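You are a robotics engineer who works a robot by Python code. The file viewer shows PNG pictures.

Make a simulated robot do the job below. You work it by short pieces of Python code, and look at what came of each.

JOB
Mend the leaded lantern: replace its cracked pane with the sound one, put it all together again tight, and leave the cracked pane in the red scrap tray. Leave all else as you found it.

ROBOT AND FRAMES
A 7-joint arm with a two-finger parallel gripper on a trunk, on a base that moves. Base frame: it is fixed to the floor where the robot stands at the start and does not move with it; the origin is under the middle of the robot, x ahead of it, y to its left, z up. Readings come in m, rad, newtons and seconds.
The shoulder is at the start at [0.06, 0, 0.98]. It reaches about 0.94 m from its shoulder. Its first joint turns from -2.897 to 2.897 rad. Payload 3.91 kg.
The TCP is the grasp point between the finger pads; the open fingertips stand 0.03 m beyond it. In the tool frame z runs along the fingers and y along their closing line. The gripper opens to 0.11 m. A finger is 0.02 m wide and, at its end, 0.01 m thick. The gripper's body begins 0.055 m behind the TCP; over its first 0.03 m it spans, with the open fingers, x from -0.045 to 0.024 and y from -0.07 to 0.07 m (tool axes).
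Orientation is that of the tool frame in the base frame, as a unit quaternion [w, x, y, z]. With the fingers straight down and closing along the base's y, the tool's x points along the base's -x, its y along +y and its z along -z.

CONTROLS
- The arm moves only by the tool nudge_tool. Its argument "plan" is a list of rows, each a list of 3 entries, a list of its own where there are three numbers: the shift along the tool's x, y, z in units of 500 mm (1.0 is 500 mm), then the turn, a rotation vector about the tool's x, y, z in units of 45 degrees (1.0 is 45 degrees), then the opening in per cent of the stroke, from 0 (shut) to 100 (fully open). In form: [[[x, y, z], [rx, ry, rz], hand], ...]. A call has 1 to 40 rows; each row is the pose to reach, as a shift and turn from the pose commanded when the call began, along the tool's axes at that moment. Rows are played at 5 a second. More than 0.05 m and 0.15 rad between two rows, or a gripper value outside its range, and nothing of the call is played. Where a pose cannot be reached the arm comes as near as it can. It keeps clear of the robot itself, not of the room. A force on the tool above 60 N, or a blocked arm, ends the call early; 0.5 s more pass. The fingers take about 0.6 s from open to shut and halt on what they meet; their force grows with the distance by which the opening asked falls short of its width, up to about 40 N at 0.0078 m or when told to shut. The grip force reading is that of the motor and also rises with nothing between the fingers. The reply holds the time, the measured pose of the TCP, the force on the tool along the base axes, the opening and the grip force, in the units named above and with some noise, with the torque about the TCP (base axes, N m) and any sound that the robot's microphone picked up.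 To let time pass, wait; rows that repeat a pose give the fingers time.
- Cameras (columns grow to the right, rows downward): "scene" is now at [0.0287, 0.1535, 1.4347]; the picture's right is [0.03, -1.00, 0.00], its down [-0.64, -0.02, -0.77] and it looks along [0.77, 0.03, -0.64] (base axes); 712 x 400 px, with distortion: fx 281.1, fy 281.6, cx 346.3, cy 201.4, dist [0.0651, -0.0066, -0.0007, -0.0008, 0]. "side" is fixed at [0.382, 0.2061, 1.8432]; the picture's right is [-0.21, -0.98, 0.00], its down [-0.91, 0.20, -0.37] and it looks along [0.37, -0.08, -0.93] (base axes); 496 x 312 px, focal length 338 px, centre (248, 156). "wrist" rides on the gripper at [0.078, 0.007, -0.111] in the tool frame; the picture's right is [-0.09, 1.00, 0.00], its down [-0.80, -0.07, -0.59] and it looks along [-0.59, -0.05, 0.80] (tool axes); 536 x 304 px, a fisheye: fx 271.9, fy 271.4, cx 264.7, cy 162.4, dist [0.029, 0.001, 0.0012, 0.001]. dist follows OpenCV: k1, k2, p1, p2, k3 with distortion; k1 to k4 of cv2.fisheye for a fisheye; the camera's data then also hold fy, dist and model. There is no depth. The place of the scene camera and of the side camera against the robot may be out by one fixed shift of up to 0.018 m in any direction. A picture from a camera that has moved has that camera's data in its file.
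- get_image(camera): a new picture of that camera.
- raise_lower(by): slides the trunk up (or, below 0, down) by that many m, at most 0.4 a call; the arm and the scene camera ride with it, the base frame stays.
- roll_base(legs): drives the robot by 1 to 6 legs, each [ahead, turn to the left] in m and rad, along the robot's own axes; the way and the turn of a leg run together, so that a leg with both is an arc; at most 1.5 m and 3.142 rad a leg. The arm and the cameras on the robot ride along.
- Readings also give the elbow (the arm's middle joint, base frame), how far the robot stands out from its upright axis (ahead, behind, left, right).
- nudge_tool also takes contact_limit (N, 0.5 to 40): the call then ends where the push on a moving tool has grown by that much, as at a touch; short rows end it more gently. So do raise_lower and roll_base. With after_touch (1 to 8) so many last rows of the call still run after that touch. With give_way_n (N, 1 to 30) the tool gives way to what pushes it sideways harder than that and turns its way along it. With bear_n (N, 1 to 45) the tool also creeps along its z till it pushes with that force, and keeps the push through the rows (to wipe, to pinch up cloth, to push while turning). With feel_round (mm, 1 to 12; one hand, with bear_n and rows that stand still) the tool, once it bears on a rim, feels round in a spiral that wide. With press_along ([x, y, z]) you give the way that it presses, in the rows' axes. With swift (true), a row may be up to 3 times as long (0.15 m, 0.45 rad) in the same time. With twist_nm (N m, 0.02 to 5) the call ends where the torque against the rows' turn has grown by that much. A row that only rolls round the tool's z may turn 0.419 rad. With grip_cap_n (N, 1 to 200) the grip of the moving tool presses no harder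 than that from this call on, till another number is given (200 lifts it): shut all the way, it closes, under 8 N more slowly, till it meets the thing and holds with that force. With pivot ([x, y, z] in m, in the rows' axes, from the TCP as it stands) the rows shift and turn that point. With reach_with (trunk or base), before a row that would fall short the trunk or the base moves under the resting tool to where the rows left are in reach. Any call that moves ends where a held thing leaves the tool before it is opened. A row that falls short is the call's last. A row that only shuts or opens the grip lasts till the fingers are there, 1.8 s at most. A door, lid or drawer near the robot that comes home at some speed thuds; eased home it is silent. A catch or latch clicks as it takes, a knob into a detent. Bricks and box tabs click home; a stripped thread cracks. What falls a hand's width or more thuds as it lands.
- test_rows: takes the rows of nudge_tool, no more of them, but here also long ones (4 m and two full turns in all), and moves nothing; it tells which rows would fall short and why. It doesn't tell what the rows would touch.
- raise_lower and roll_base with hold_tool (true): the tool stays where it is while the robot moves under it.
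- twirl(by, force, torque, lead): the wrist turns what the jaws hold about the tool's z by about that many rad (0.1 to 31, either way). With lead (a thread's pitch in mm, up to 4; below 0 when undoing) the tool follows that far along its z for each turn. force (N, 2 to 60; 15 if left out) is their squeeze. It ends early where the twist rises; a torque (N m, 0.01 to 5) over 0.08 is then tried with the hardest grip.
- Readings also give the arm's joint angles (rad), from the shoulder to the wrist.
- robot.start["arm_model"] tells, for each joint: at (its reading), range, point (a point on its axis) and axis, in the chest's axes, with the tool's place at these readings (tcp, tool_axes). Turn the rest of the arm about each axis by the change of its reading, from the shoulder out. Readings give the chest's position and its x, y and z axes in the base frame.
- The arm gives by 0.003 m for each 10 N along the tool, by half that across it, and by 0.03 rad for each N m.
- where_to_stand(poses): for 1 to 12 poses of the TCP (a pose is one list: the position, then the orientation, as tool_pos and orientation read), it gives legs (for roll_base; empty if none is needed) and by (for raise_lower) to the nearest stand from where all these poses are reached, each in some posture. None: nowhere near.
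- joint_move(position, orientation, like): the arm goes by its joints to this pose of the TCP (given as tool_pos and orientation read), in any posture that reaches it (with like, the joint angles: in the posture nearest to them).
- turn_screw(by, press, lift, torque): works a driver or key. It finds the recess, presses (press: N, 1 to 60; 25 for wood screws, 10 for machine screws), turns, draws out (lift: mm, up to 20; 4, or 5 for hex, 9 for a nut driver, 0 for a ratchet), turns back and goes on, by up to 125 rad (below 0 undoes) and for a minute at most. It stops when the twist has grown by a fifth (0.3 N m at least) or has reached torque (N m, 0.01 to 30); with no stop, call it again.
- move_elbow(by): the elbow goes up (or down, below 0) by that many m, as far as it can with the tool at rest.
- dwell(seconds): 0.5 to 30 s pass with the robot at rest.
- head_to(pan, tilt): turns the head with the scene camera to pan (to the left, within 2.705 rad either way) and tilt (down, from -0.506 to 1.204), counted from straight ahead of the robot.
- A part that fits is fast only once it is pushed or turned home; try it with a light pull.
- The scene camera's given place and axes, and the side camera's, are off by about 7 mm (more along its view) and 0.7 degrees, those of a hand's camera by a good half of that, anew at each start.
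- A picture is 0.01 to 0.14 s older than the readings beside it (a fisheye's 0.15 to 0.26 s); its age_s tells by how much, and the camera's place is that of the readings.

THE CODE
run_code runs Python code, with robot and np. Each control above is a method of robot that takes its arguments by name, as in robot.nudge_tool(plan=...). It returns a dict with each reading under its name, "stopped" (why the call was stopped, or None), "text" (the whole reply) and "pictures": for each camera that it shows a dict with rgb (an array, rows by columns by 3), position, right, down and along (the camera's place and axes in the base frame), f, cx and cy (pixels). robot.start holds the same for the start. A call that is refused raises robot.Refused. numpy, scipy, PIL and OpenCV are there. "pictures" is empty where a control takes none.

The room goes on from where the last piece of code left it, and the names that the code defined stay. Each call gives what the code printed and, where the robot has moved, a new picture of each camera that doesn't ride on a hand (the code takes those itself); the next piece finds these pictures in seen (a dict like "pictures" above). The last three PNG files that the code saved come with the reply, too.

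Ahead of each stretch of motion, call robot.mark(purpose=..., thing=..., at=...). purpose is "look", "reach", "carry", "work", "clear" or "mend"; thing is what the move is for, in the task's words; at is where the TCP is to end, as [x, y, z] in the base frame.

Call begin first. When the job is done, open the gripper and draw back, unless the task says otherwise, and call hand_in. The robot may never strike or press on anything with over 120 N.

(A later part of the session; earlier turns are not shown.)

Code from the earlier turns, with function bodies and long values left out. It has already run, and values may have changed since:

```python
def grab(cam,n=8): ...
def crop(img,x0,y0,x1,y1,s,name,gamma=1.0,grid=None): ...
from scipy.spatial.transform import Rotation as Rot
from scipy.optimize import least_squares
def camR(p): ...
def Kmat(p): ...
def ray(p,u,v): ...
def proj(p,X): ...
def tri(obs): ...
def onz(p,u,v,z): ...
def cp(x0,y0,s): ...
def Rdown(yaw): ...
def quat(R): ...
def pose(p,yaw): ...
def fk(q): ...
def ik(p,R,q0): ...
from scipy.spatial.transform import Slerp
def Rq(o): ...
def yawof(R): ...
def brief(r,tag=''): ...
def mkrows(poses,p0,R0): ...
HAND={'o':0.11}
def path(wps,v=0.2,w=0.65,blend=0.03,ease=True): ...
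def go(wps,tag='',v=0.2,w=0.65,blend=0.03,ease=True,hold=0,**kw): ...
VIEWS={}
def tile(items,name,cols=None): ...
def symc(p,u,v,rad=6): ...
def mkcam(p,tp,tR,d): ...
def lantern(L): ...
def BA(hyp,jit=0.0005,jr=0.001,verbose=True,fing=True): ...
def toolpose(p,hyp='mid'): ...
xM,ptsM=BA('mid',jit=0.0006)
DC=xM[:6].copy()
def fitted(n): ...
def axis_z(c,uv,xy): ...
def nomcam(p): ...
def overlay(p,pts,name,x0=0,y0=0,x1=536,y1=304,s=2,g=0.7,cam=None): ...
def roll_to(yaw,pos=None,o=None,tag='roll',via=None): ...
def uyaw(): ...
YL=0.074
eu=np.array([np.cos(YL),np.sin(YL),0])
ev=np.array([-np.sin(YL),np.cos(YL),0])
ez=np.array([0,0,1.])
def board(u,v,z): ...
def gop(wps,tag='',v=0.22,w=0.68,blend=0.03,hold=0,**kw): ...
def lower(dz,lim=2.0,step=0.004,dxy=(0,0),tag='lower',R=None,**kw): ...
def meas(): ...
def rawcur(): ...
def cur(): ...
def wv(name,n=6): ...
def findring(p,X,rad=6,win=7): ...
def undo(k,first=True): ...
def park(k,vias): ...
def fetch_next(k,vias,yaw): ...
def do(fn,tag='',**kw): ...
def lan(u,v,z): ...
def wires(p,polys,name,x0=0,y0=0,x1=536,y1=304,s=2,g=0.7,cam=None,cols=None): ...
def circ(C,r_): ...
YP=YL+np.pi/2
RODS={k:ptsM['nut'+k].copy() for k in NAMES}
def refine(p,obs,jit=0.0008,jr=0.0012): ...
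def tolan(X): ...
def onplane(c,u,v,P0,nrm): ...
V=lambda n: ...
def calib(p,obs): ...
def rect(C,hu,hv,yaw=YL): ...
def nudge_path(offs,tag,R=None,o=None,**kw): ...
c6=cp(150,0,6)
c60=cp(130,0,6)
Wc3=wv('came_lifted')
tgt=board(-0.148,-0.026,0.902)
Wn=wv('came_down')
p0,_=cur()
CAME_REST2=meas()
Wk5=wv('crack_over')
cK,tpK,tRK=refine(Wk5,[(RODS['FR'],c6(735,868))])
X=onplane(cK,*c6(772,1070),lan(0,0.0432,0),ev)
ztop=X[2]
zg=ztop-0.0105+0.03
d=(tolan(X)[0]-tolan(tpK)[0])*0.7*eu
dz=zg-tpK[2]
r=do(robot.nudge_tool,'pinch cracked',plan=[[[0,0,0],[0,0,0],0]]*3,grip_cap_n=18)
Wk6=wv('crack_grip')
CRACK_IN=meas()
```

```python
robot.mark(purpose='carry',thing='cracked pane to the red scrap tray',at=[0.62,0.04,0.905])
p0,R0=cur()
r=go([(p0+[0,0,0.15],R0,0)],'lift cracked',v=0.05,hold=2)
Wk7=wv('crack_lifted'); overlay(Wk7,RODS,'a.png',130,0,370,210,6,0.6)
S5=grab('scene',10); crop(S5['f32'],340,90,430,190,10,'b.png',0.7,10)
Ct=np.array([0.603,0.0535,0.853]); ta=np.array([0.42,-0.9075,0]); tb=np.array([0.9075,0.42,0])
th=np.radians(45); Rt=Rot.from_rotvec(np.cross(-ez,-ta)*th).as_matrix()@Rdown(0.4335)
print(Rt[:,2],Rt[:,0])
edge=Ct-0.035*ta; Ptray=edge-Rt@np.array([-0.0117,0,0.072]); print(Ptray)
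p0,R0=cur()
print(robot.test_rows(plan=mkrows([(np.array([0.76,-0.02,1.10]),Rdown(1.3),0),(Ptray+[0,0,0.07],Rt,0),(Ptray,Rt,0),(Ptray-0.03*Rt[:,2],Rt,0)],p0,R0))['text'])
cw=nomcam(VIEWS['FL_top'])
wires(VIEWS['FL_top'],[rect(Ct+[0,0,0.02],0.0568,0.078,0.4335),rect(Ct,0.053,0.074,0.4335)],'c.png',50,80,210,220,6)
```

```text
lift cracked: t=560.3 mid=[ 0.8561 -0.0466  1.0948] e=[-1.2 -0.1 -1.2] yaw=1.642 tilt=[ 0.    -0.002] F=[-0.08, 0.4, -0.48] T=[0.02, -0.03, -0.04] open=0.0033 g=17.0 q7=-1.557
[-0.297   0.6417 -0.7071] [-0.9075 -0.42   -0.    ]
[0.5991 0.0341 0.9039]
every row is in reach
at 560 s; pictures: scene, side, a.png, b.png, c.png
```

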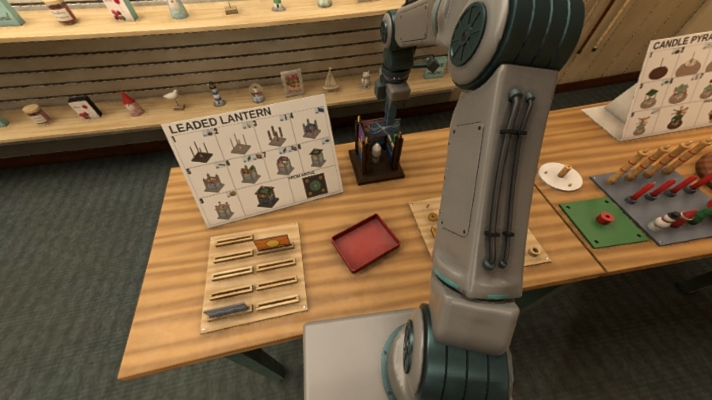

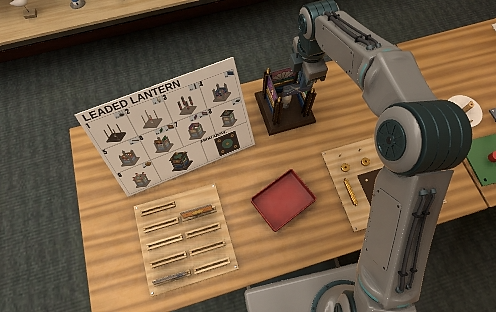

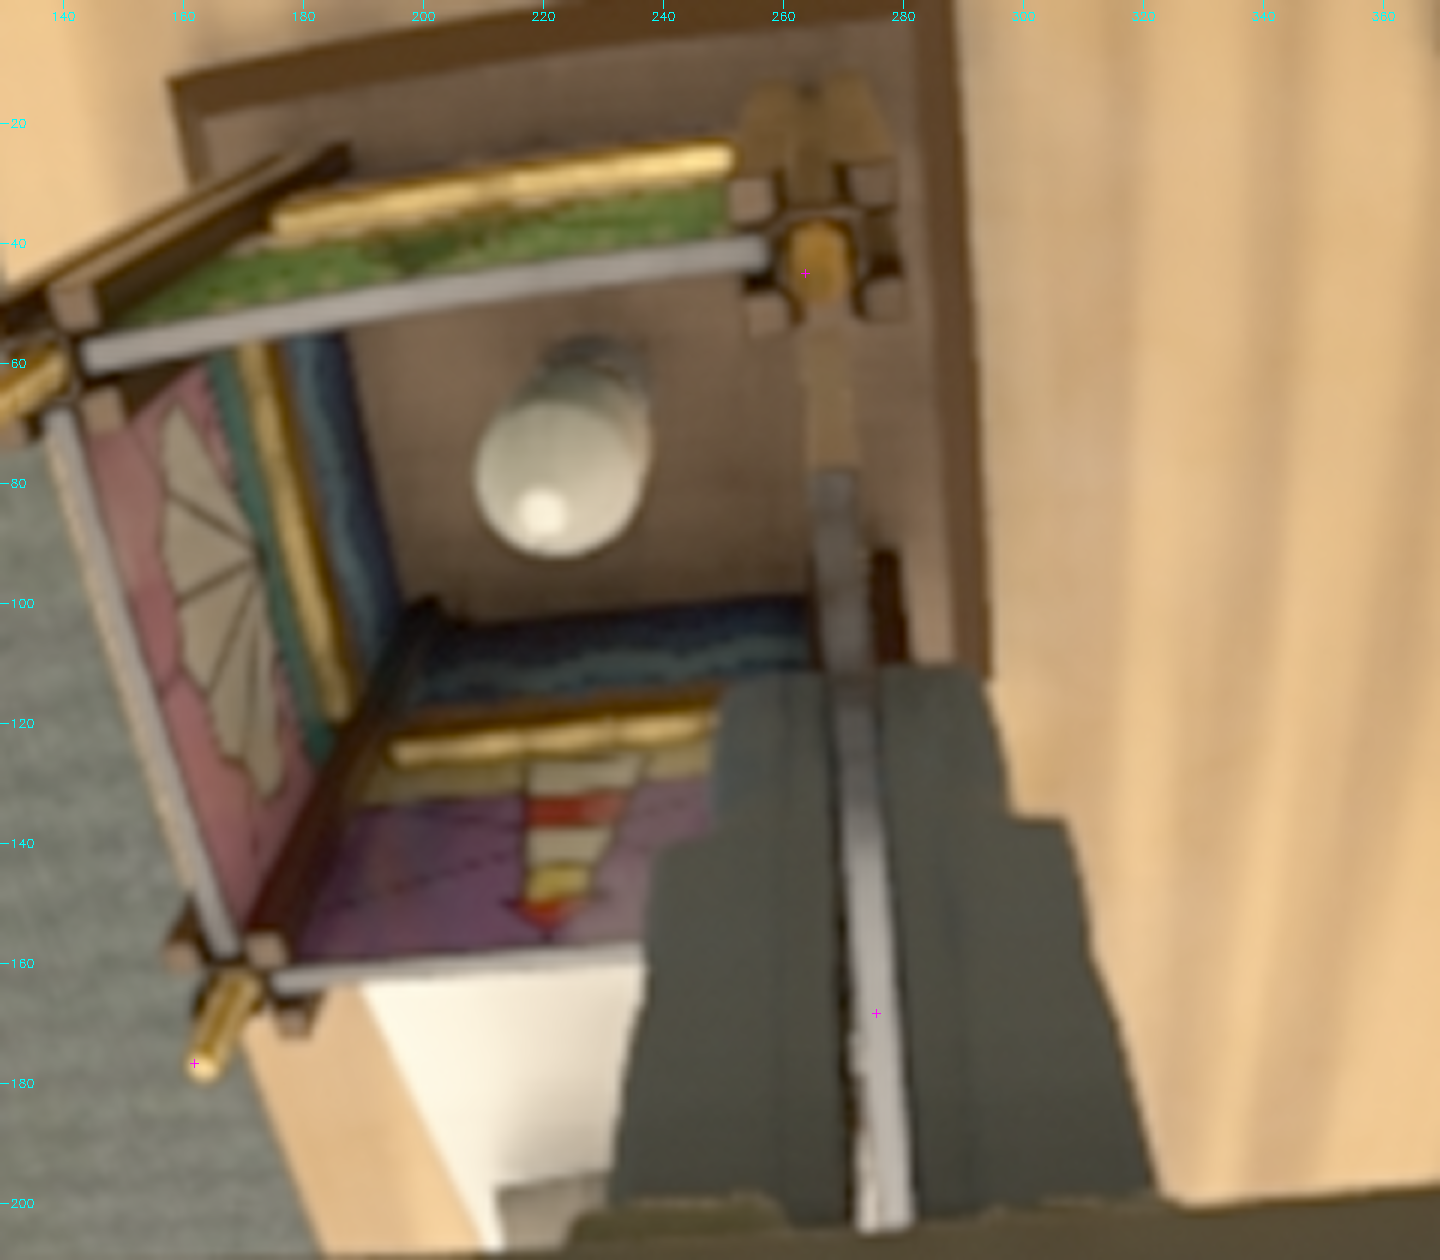

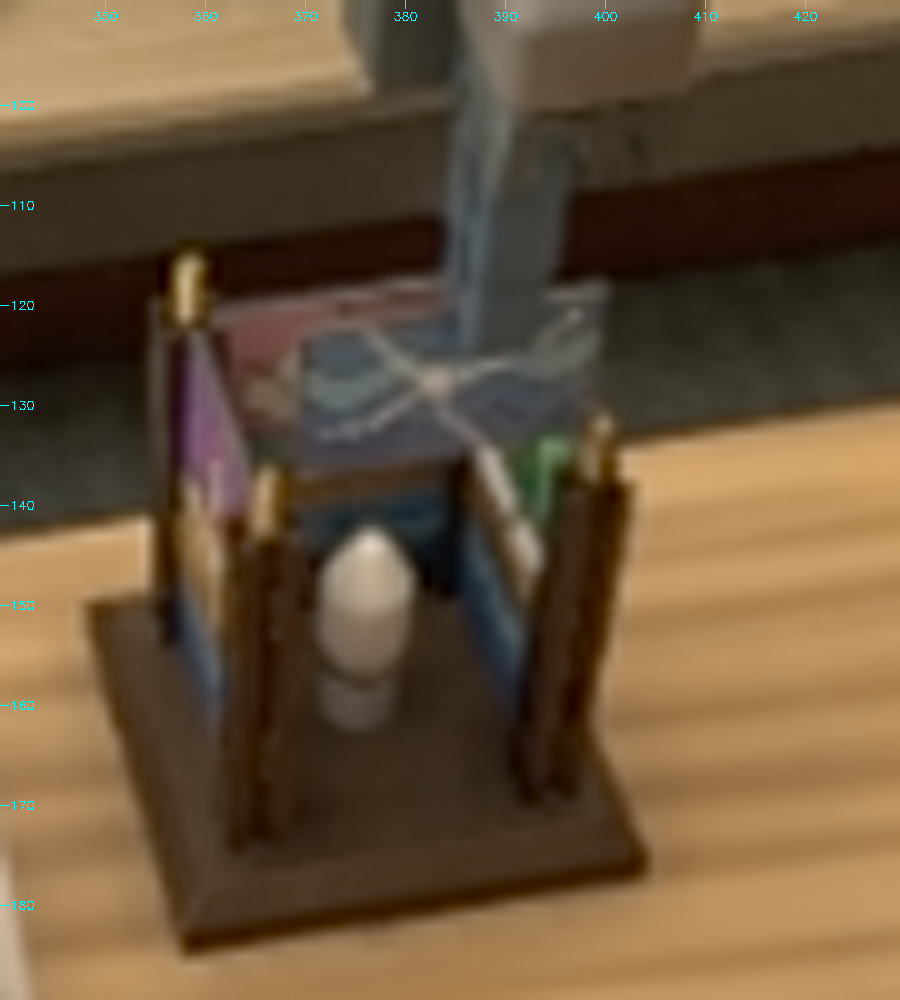

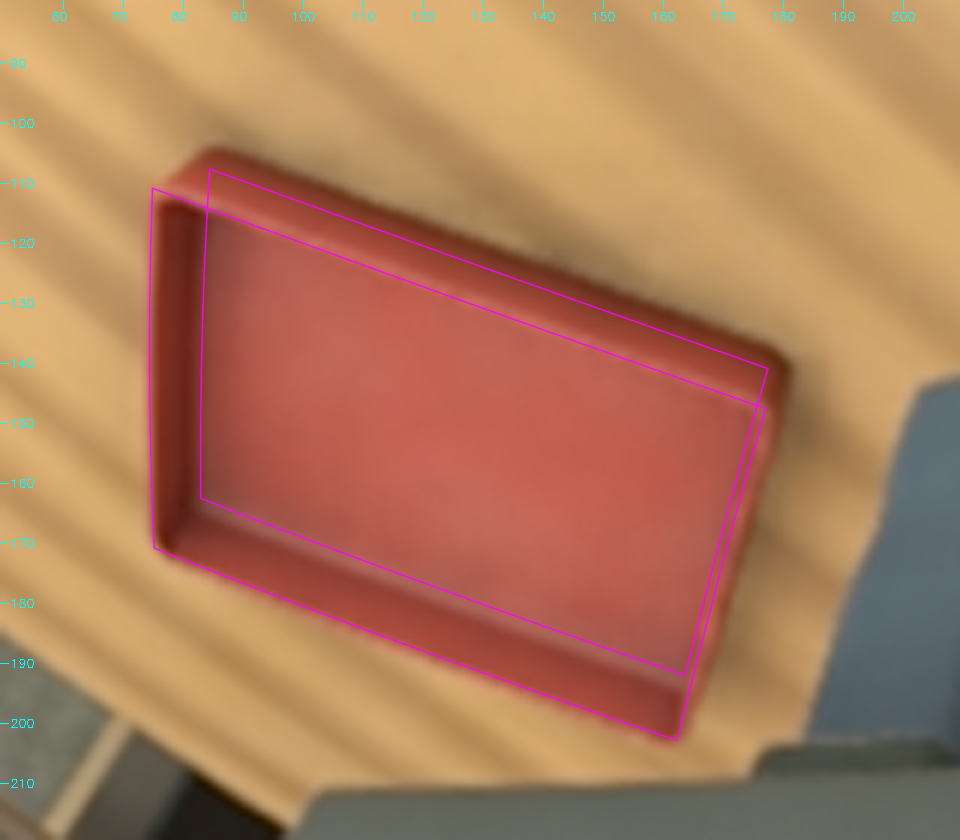

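```python
p0,R0=cur()
r=go([(p0+[-0.025,0,0.012],R0,0),([0.75,-0.025,1.09],Rdown(1.35),0),(Ptray+[0,0,0.06],Rt,0),(Ptray+[0,0,0.013],Rt,0)],'carry cracked',v=0.2,w=0.62,blend=0.02)
assert not r['stopped']
r=lower(0.024,lim=1.8,R=Rt,tag='edge on tray floor')
Wt=wv('tray_touch'); overlay(Wt,[Ct],'a.png')
```

```text
carry cracked: t=563.9 mid=[0.5991 0.0353 0.9183] e=[0.1 1.1 1.3] yaw=0.432 tilt=[-0.296  0.644] F=[1.1, 0.7, 0.1] T=[-0.05, 0.0, 0.02] open=0.0033 g=17.8 q7=-1.127
edge on tray floor: t=565.4 mid=[0.6006 0.0342 0.9046] e=[ 1.5 -0.3  0. ] yaw=0.433 tilt=[-0.297  0.644] F=[0.6, 0.0, 0.1] T=[0.03, 0.01, -0.01] open=0.0033 g=17.6 q7=-1.138
    STOP: stopped in row 5: the force on the tool changed by as much as was asked; the commanded pose now lies on the row's line, as far along as the tool got
at 565 s; pictures: scene, side, a.png
```

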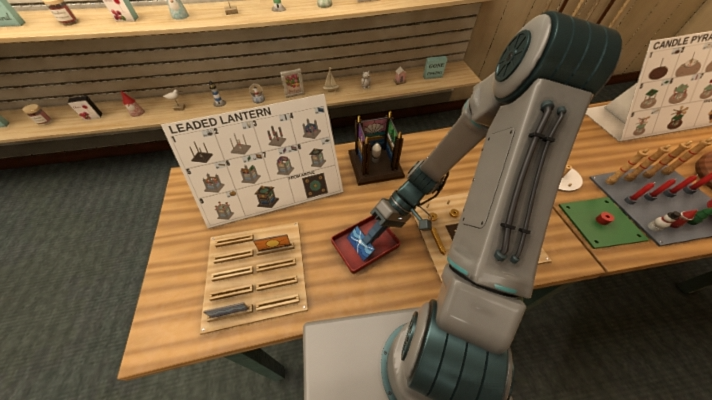

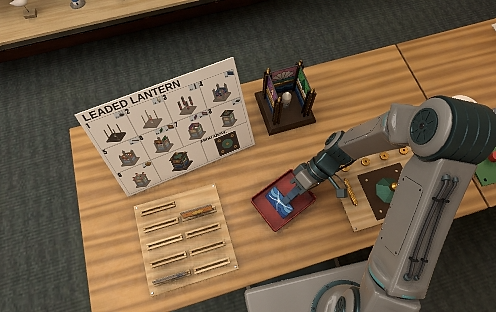

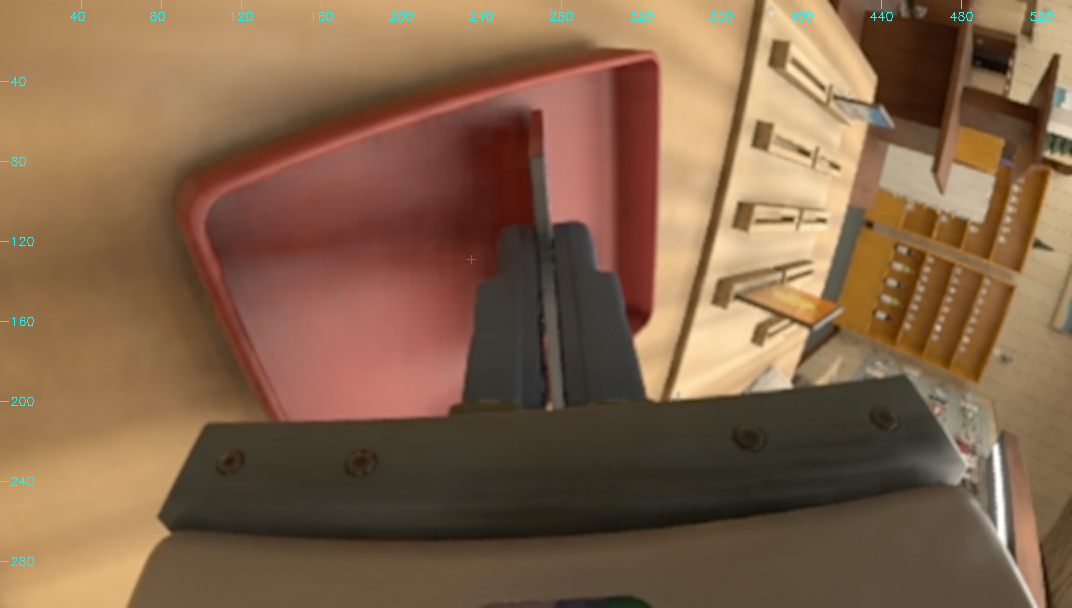

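```python
p0,R0=cur()
robot.mark(purpose='clear',thing='cracked pane in the red scrap tray',at=[*map(float,p0-0.03*R0[:,2])])
rows=[[[0,0,0],[0,0,0],o/0.11*100] for o in(0.011,0.019,0.027,0.035,0.043)]+[[[0,0,-z/0.5],[0,0,0],0.043/0.11*100] for z in(0.003,0.007,0.012,0.02,0.03)]
r=do(robot.nudge_tool,'let down',plan=rows); HAND['o']=0.043
print([l for l in r['text'].split('\n') if 'sound' in l or 'heard' in l])
Wt2=wv('tray_released'); overlay(Wt2,[Ct],'b.png')
YS=0.0686+np.pi/2; su=np.array([np.cos(0.0686),np.sin(0.0686),0]); sv=np.array([-su[1],su[0],0])
SP=np.array([0.460,0.4062,0.908])
robot.mark(purpose='reach',thing='sound pane in the rack',at=[*map(float,SP-0.0105*sv+[0,0,0.0195])])
p0,R0=cur(); hov=SP-0.0105*sv+[0,0,0.048]
r=go([(p0+[0,0,0.06],Slerp([0,1],Rot.from_matrix([R0,Rdown(YS)]))(0.15).as_matrix(),0.04),([0.55,0.24,1.02],Slerp([0,1],Rot.from_matrix([R0,Rdown(YS)]))(0.7).as_matrix(),0.034),(hov+[0,0,0.04],Rdown(YS),0.03),(hov,Rdown(YS),0.03)],'to spare',v=0.2,blend=0.025,hold=2)
Wq=wv('spare_over'); wires(Wq,[rect(SP,0.002,0.0433,0.0686)],'a.png',170,0,370,210,6,0.8)
```

```text
let down: t=568.0 mid=[0.6072 0.0144 0.9247] e=[-1.3 -0.7 -1.1] yaw=0.433 tilt=[-0.296  0.644] F=[0.9, -0.1, 0.4] T=[0.0, 0.01, -0.02] open=0.0434 g=0.0 q7=-1.122
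[]
to spare: t=571.7 mid=[0.459  0.3964 0.9565] e=[-1.7  0.7  0.5] yaw=1.642 tilt=[ 0.003 -0.004] F=[-0.24, 0.5, -0.13] T=[0.04, 0.02, -0.02] open=0.0307 g=0.1 q7=-0.171
at 572 s; pictures: scene, side, b.png, a.png
```

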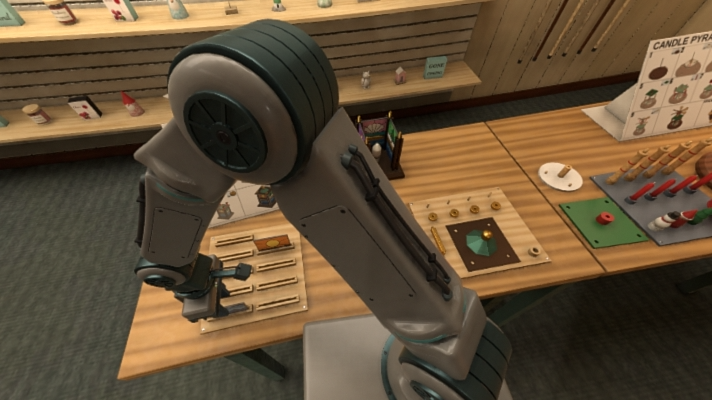

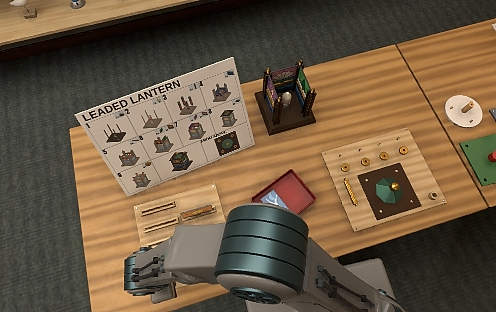

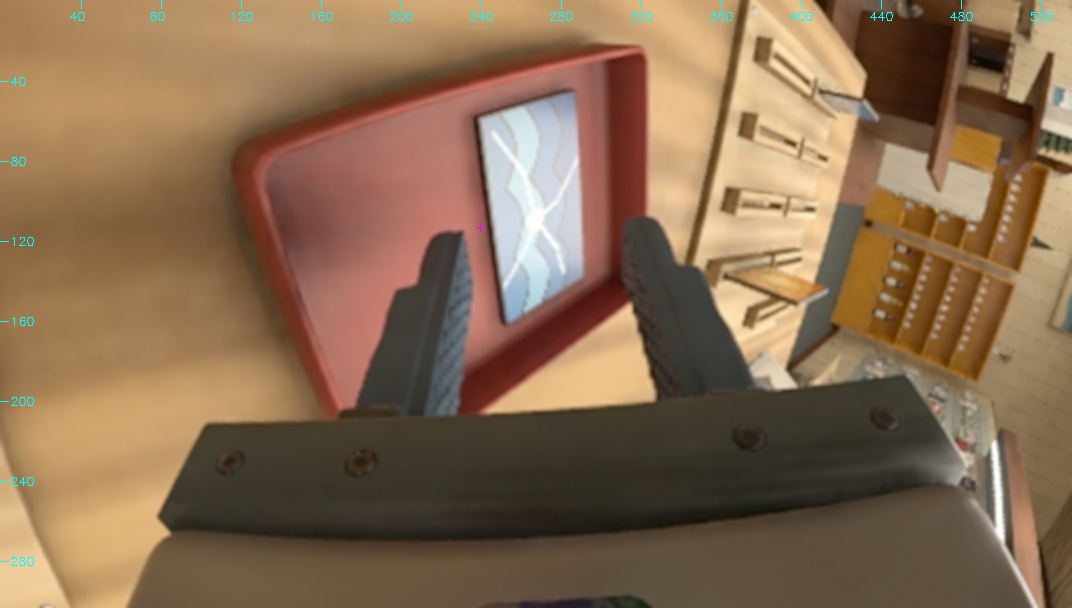

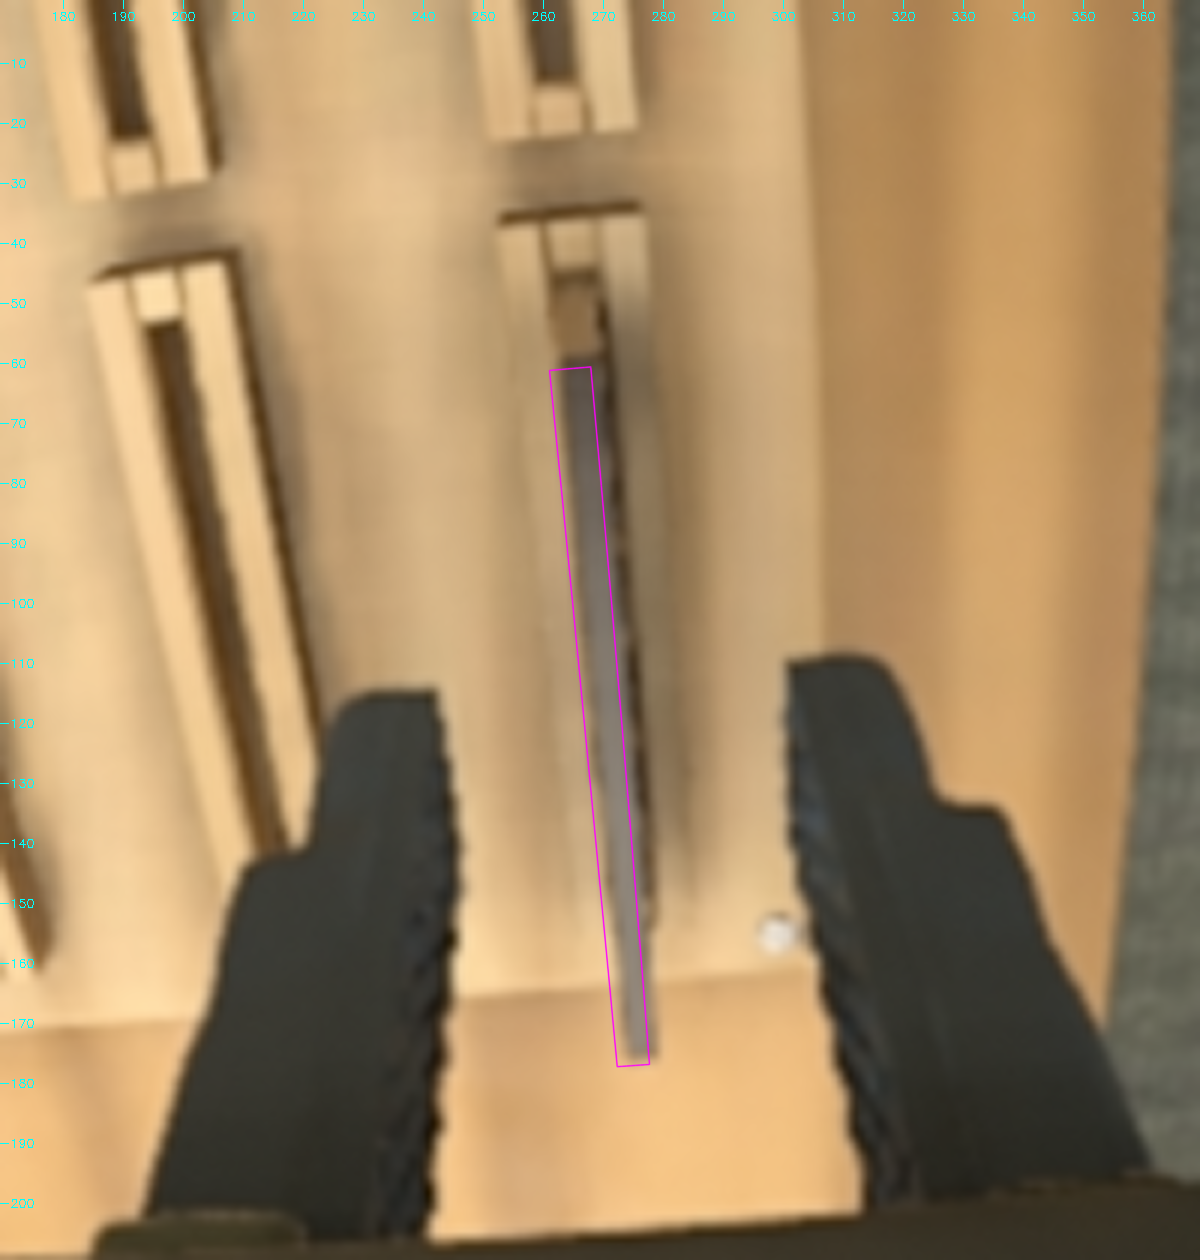

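```python
c17=cp(170,0,6); CT=mkcam(Wq,np.zeros(3),np.eye(3),DC)
def topedge(near,far,L=0.0867):
    f=lambda z:np.linalg.norm(onplane(CT,*near,np.array([0,0,z[0]]),ez)-onplane(CT,*far,np.array([0,0,z[0]]),ez))-L
    z=least_squares(f,[0.03]).x[0]; return onplane(CT,*near,np.array([0,0,z]),ez),onplane(CT,*far,np.array([0,0,z]),ez)
A,B=topedge(c17(581,352),c17(640,1057)); print(A,B)
tp,tR=toolpose(Wq); M=(A+B)/2; print('top world',tp+tR@M,'yaw err',np.arctan2((A-B)[1],(A-B)[0]))
Mw=tp+tR@M
tgt=Mw-0.0105*sv; tgt[2]=0.908-0.011+0.03
p0,R0=cur(); d=tgt-tp; print(d)
r=go([(p0+d*[1,1,0.3],Rdown(YS),0.026),(p0+d,Rdown(YS),0.02)],'round spare',v=0.05,hold=2)
Wq2=wv('spare_pre'); crop(Wq2['f32'],200,0,340,210,6,'a.png',0.8,10)
```

```text
[ 0.0351 -0.0002  0.0477] [-0.0516 -0.0007  0.0477]
top world [0.459  0.4044 0.9087] yaw err 0.005745035277506637
[ 0.0007 -0.0024 -0.0295]
round spare: t=573.8 mid=[0.4596 0.3927 0.9263] e=[-1.2 -0.8 -0.4] yaw=1.642 tilt=[ 0.002 -0.001] F=[0.28, 0.26, 0.25] T=[-0.04, -0.02, 0.05] open=0.0199 g=0.0 q7=-0.145
at 574 s; pictures: scene, side, a.png
```

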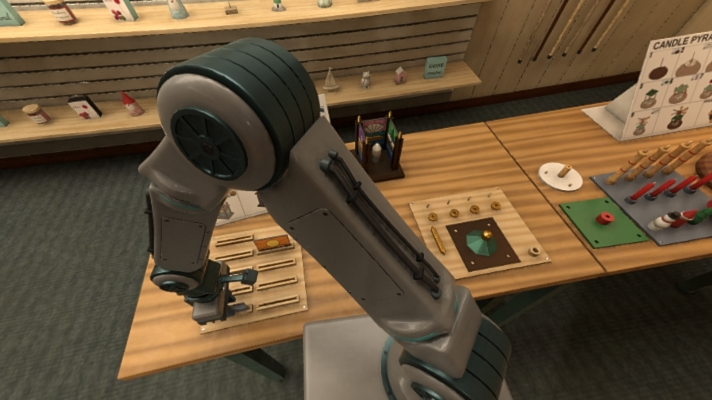

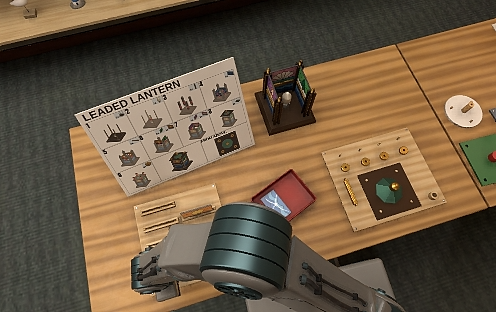

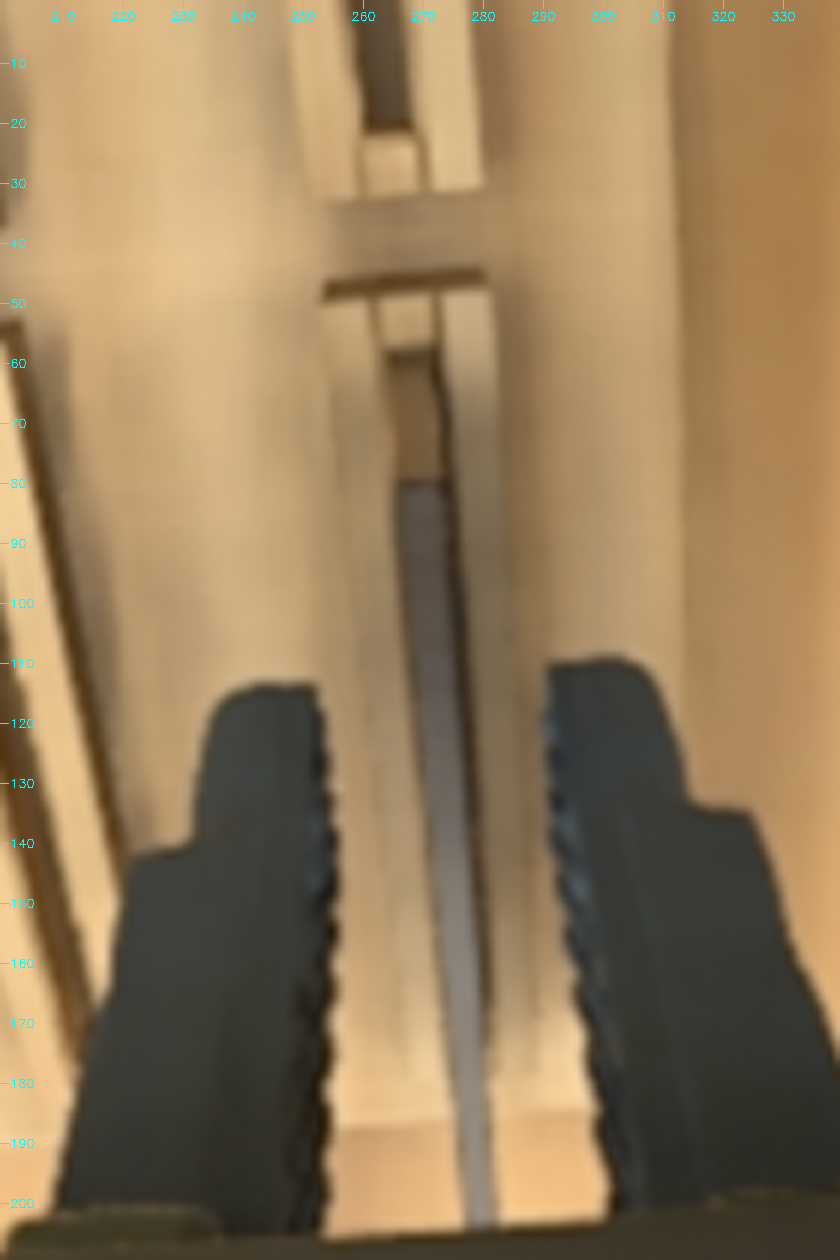

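```python
r=do(robot.nudge_tool,'pinch spare',plan=[[[0,0,0],[0,0,0],0]]*3,grip_cap_n=22); HAND['o']=0
assert 0.002<r['opening']<0.006
SPARE_PICK=meas(); Wq3=wv('spare_grip')
robot.mark(purpose='carry',thing='sound pane into the lantern',at=[*map(float,lan(-0.0495,-0.012,0.945))])
p0,R0=cur()
r=go([(p0+[0,0,0.02],R0,0)],'lift spare',v=0.04)
p0,R0=cur()
r=gop([(p0+[0,0,0.09],None,0),([0.72,0.05,1.115],YP,0),(lan(-0.0497,-0.012,1.115),YP,0),(lan(-0.0497,-0.012,1.088),YP,0)],'carry spare',v=0.18,blend=0.02,hold=2)
Wq4=wv('spare_hover'); overlay(Wq4,RODS,'a.png',110,0,330,210,6,0.6)
tile([(Wq4['f32'],245,20,295,90,14,0.6),(Wk7['f32'],245,20,295,90,14,0.6)],'b.png')
print(tolan(meas()[0]))
```

```text
pinch spare: t=575.4 mid=[0.4599 0.3931 0.9268] e=[-0.5 -0.1  0.2] yaw=1.642 tilt=[ 0.001 -0.002] F=[-0.17, 0.05, 0.17] T=[0.0, -0.04, -0.03] open=0.0027 g=21.1 q7=-0.145
lift spare: t=576.8 mid=[0.4599 0.3928 0.9459] e=[-0.3 -0.4 -0.7] yaw=1.642 tilt=[ 0.002 -0.001] F=[0.3, -0.3, -0.6] T=[0.01, -0.03, -0.01] open=0.0027 g=20.7 q7=-0.166
carry spare: t=582.0 mid=[ 0.8566 -0.0484  1.085 ] e=[-0.7 -0.7 -3. ] yaw=1.642 tilt=[-0.  0.] F=[0.22, -0.37, -0.63] T=[-0.02, 0.02, 0.0] open=0.0027 g=21.3 q7=-1.634
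[-0.0504 -0.0127  1.085 ]
at 582 s; pictures: scene, side, a.png, b.png
```

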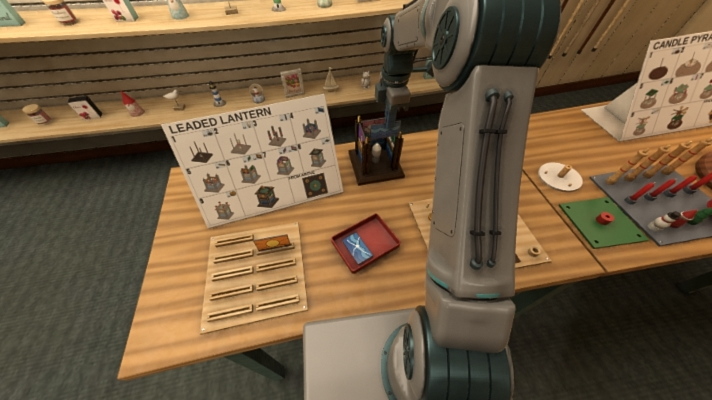

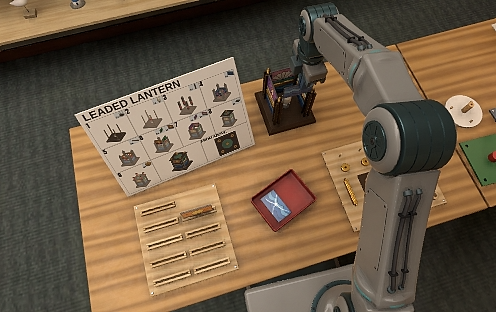

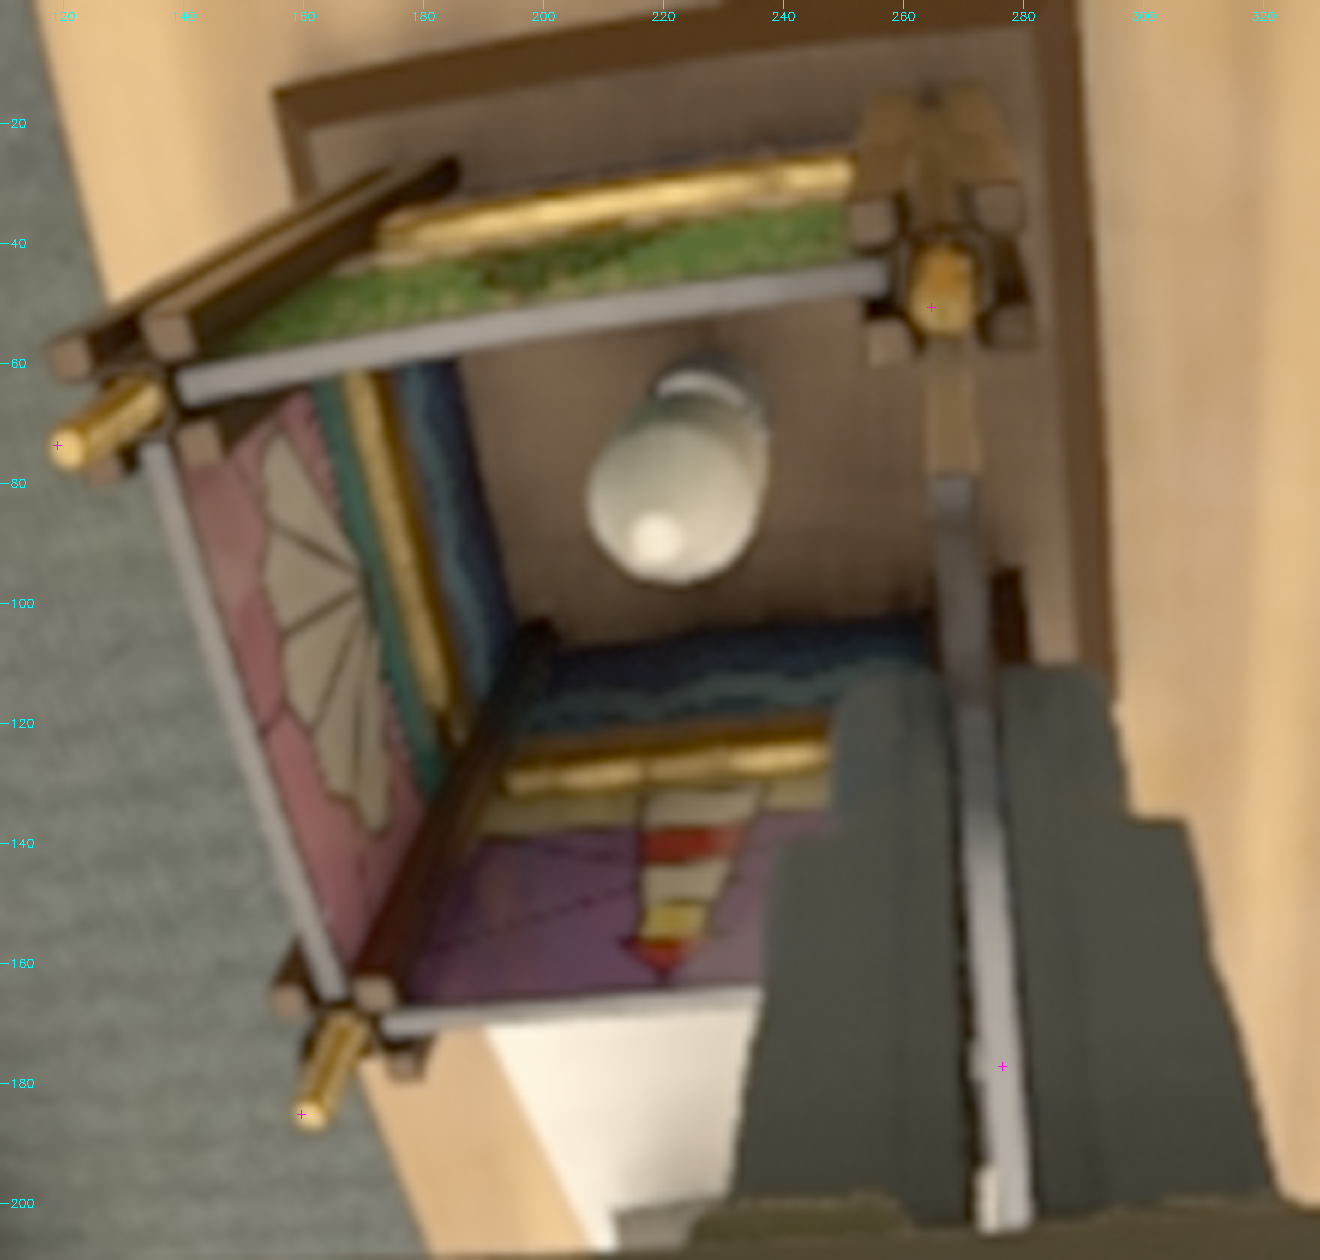

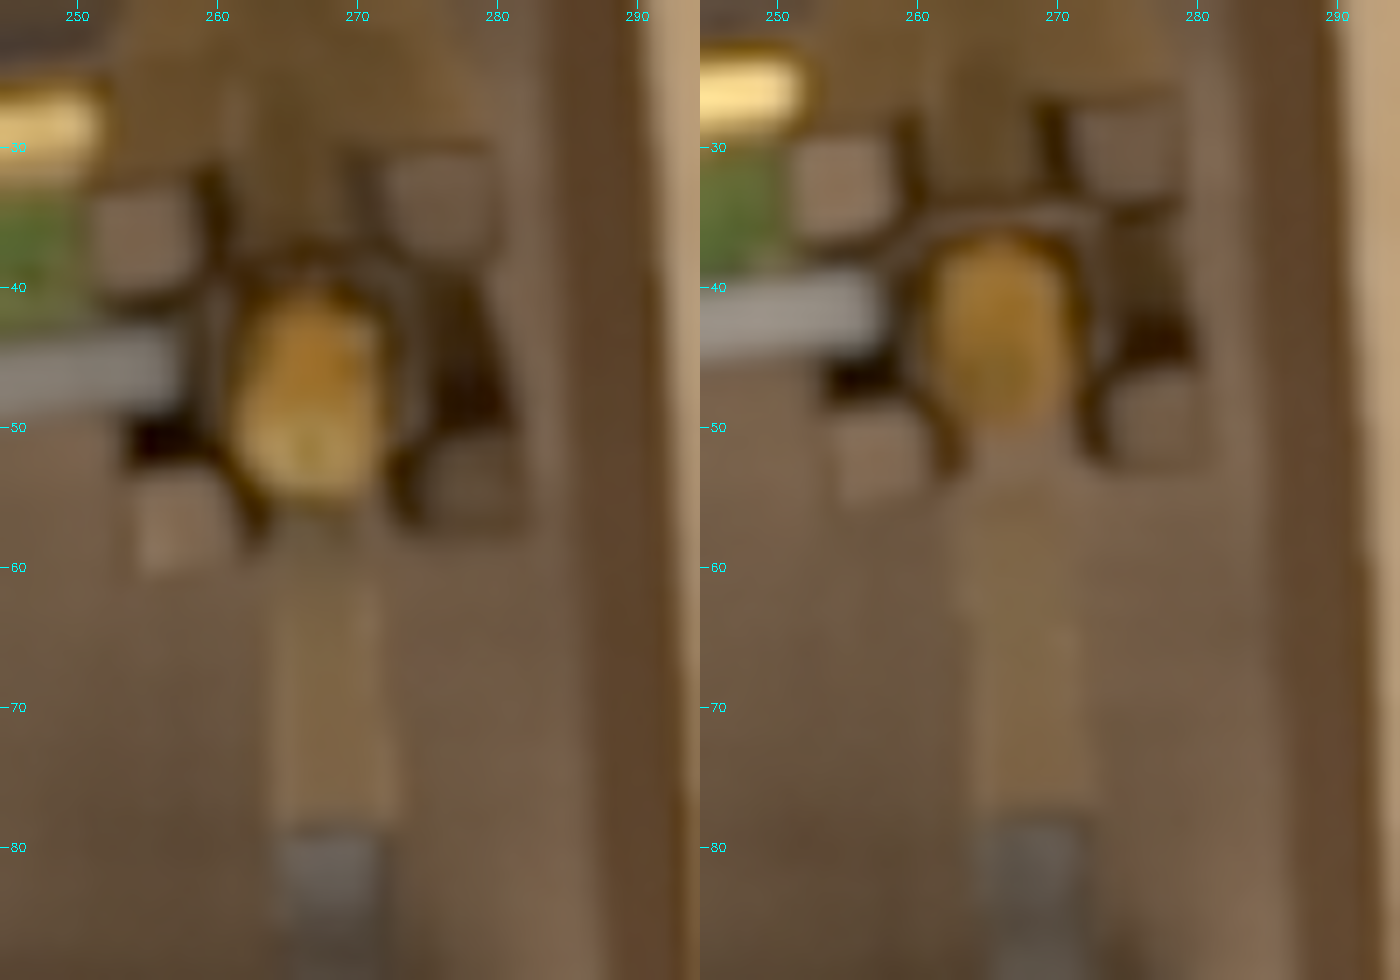

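```python
c11=cp(110,0,6)
cQ,tpQ,tRQ=refine(Wq4,[(RODS['FR'],(266.5,51.3)),(RODS['BR'],c11(67,450)),(RODS['BL'],c11(310,1115))])
print('tool',tolan(tpQ),yawof(tRQ)-YP,tRQ[:,2])
near=onplane(CT,268.0,78.3,np.array([0,0,0.0183]),ez); far=onplane(CT,277.3,203,np.array([0,0,0.0183]),ez); print(near,far)
dirv=(far-near)/np.linalg.norm(far-near)
for P in(near,near+0.0867*dirv): print('bottom corner',tolan(tpQ+tRQ@(P+[0,0,0.052]))*1000)
print('groove centre FR',tolan(onz(cQ,267.6,56,1.009))*1000)
# same for the cracked pane on its way out, as a check
cR,tpR,tRR=refine(Wk7,[(RODS['FR'],(265.7,46.2)),(RODS['BL'],c60(203,1068))])
n2=onplane(CT,268.3,77.3,np.array([0,0,0.0205]),ez)
print(tolan(tpR),n2,tolan(tpR+tRR@(n2+[0,0,0.052]))*1000)
```

```text
refine [ 1.09 -0.58  0.22  0.09 -0.13 -0.39] res [-0.11  0.12  0.02 -0.31 -0.09  0.17]
tool [-0.0494 -0.0133  1.0852] -0.0028928982539295767 [-0.0002  0.0002 -1.    ]
[0.0325 0.0002 0.0183] [-0.0507 -0.0009  0.0183]
bottom corner [ -49.6993  -45.8376 1014.925 ]
bottom corner [ -48.3381   40.8517 1014.9457]
groove centre FR [ -49.815   -42.6837 1009.    ]
refine [ 1.2  -0.78 -0.18 -0.13 -0.16 -0.12] res [-0.09 -0.04 -0.09 -0.07]
[-0.0497 -0.0117  1.0946] [0.0323 0.0004 0.0205] [ -50.1552  -44.2164 1022.1796]
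at 582 s; pictures: none, as the robot has not moved
```

```python
d=0.0019*ev-0.0002*eu
R1=Rot.from_rotvec([0,0,0.005]).as_matrix()@cur()[1]
offs=[d*0.6,d+[0,0,-0.001],d+[0,0,-0.003]]+[d+[0,0,-0.003-0.0045*k] for k in range(1,33)]
r=nudge_path(offs,'spare in',R=R1,contact_limit=4.0)
Wq5=wv('spare_in'); overlay(Wq5,RODS,'a.png',130,0,350,210,6,0.6)
print(tolan(meas()[0]),tolan(cur()[0]))
```

```text
spare in: t=589.7 mid=[ 0.8579 -0.045   0.9446] e=[1.1 1.  0. ] yaw=1.649 tilt=[ 0. -0.] F=[-0.1, 0.0, 0.2] T=[-0.03, 0.03, -0.01] open=0.0027 g=20.4 q7=-1.616
    STOP: stopped in row 35: the force on the tool changed by as much as was asked; the commanded pose now lies on the row's line, as far along as the tool got
[-0.049  -0.0095  0.9446] [-0.0497 -0.01    0.9446]
at 590 s; pictures: scene, side, a.png
```

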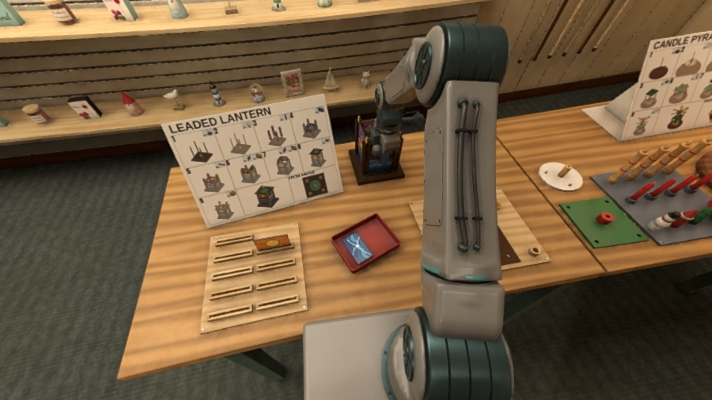

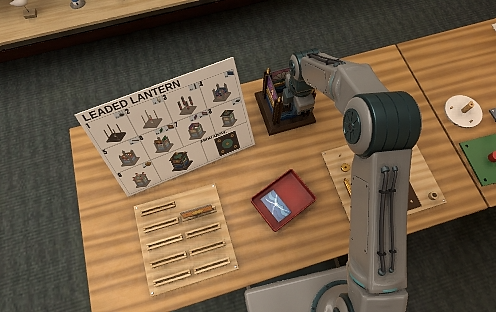

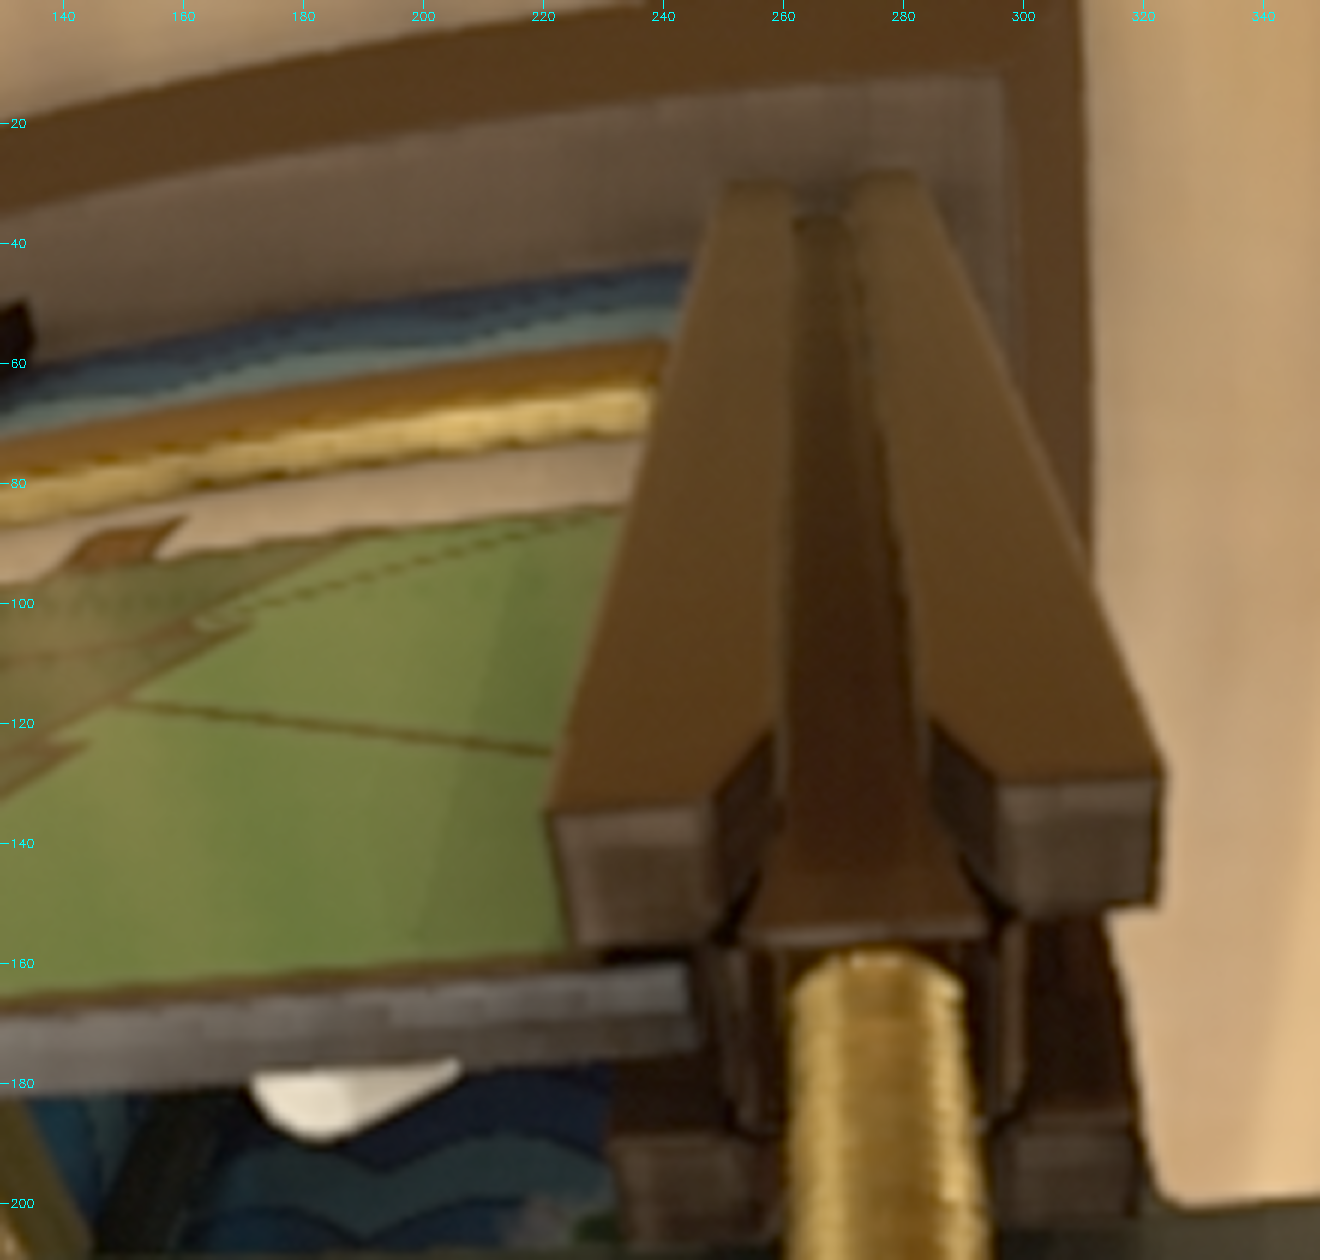

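```python
p0,R0=cur()
robot.mark(purpose='clear',thing='sound pane in the lantern',at=[float(p0[0]),float(p0[1]),1.07])
r=do(robot.nudge_tool,'open',plan=[[[0,0,0],[0,0,0],0.019/0.11*100]]*2); HAND['o']=0.019
robot.mark(purpose='reach',thing='brass bar on the parts board',at=[*map(float,CAME_REST2[0])])
T=CAME_REST2[0].copy()
r=gop([(lan(-0.0497,-0.0105,1.04),None,0.02),(lan(-0.06,-0.0105,1.078),None,0.022),([0.73,-0.085,1.06],1.15,0.026),(T+[0,0,0.06],0.15,0.028),(T+[0,0,0.016],0.076,0.028)],'to came',v=0.17,blend=0.02,hold=2)
Wc4=wv('came_over2')
S6=grab('scene',10); crop(S6['f32'],340,100,420,190,11,'b.png',0.7,10)
tile([(Wc4['f32'],230,40,320,210,6,0.9),(VIEWS['came_released']['f32'],230,40,320,210,6,0.9),(Wc3['f32'],230,40,320,210,6,0.7)],'a.png')
```

```text
open: t=590.4 mid=[ 0.858  -0.0449  0.9445] e=[ 0.9  0.7 -0.2] yaw=1.650 tilt=[ 0. -0.] F=[-0.13, -0.04, 0.07] T=[0.02, 0.0, -0.01] open=0.0191 g=0.0 q7=-1.616
to came: t=594.7 mid=[ 0.5744 -0.1484  0.9084] e=[-0.9 -0.4  0.2] yaw=0.077 tilt=[-0.003  0.002] F=[0.34, -0.02, -0.36] T=[0.01, -0.01, 0.0] open=0.0278 g=0.0 q7=-0.749
at 595 s; pictures: scene, side, b.png, a.png
```

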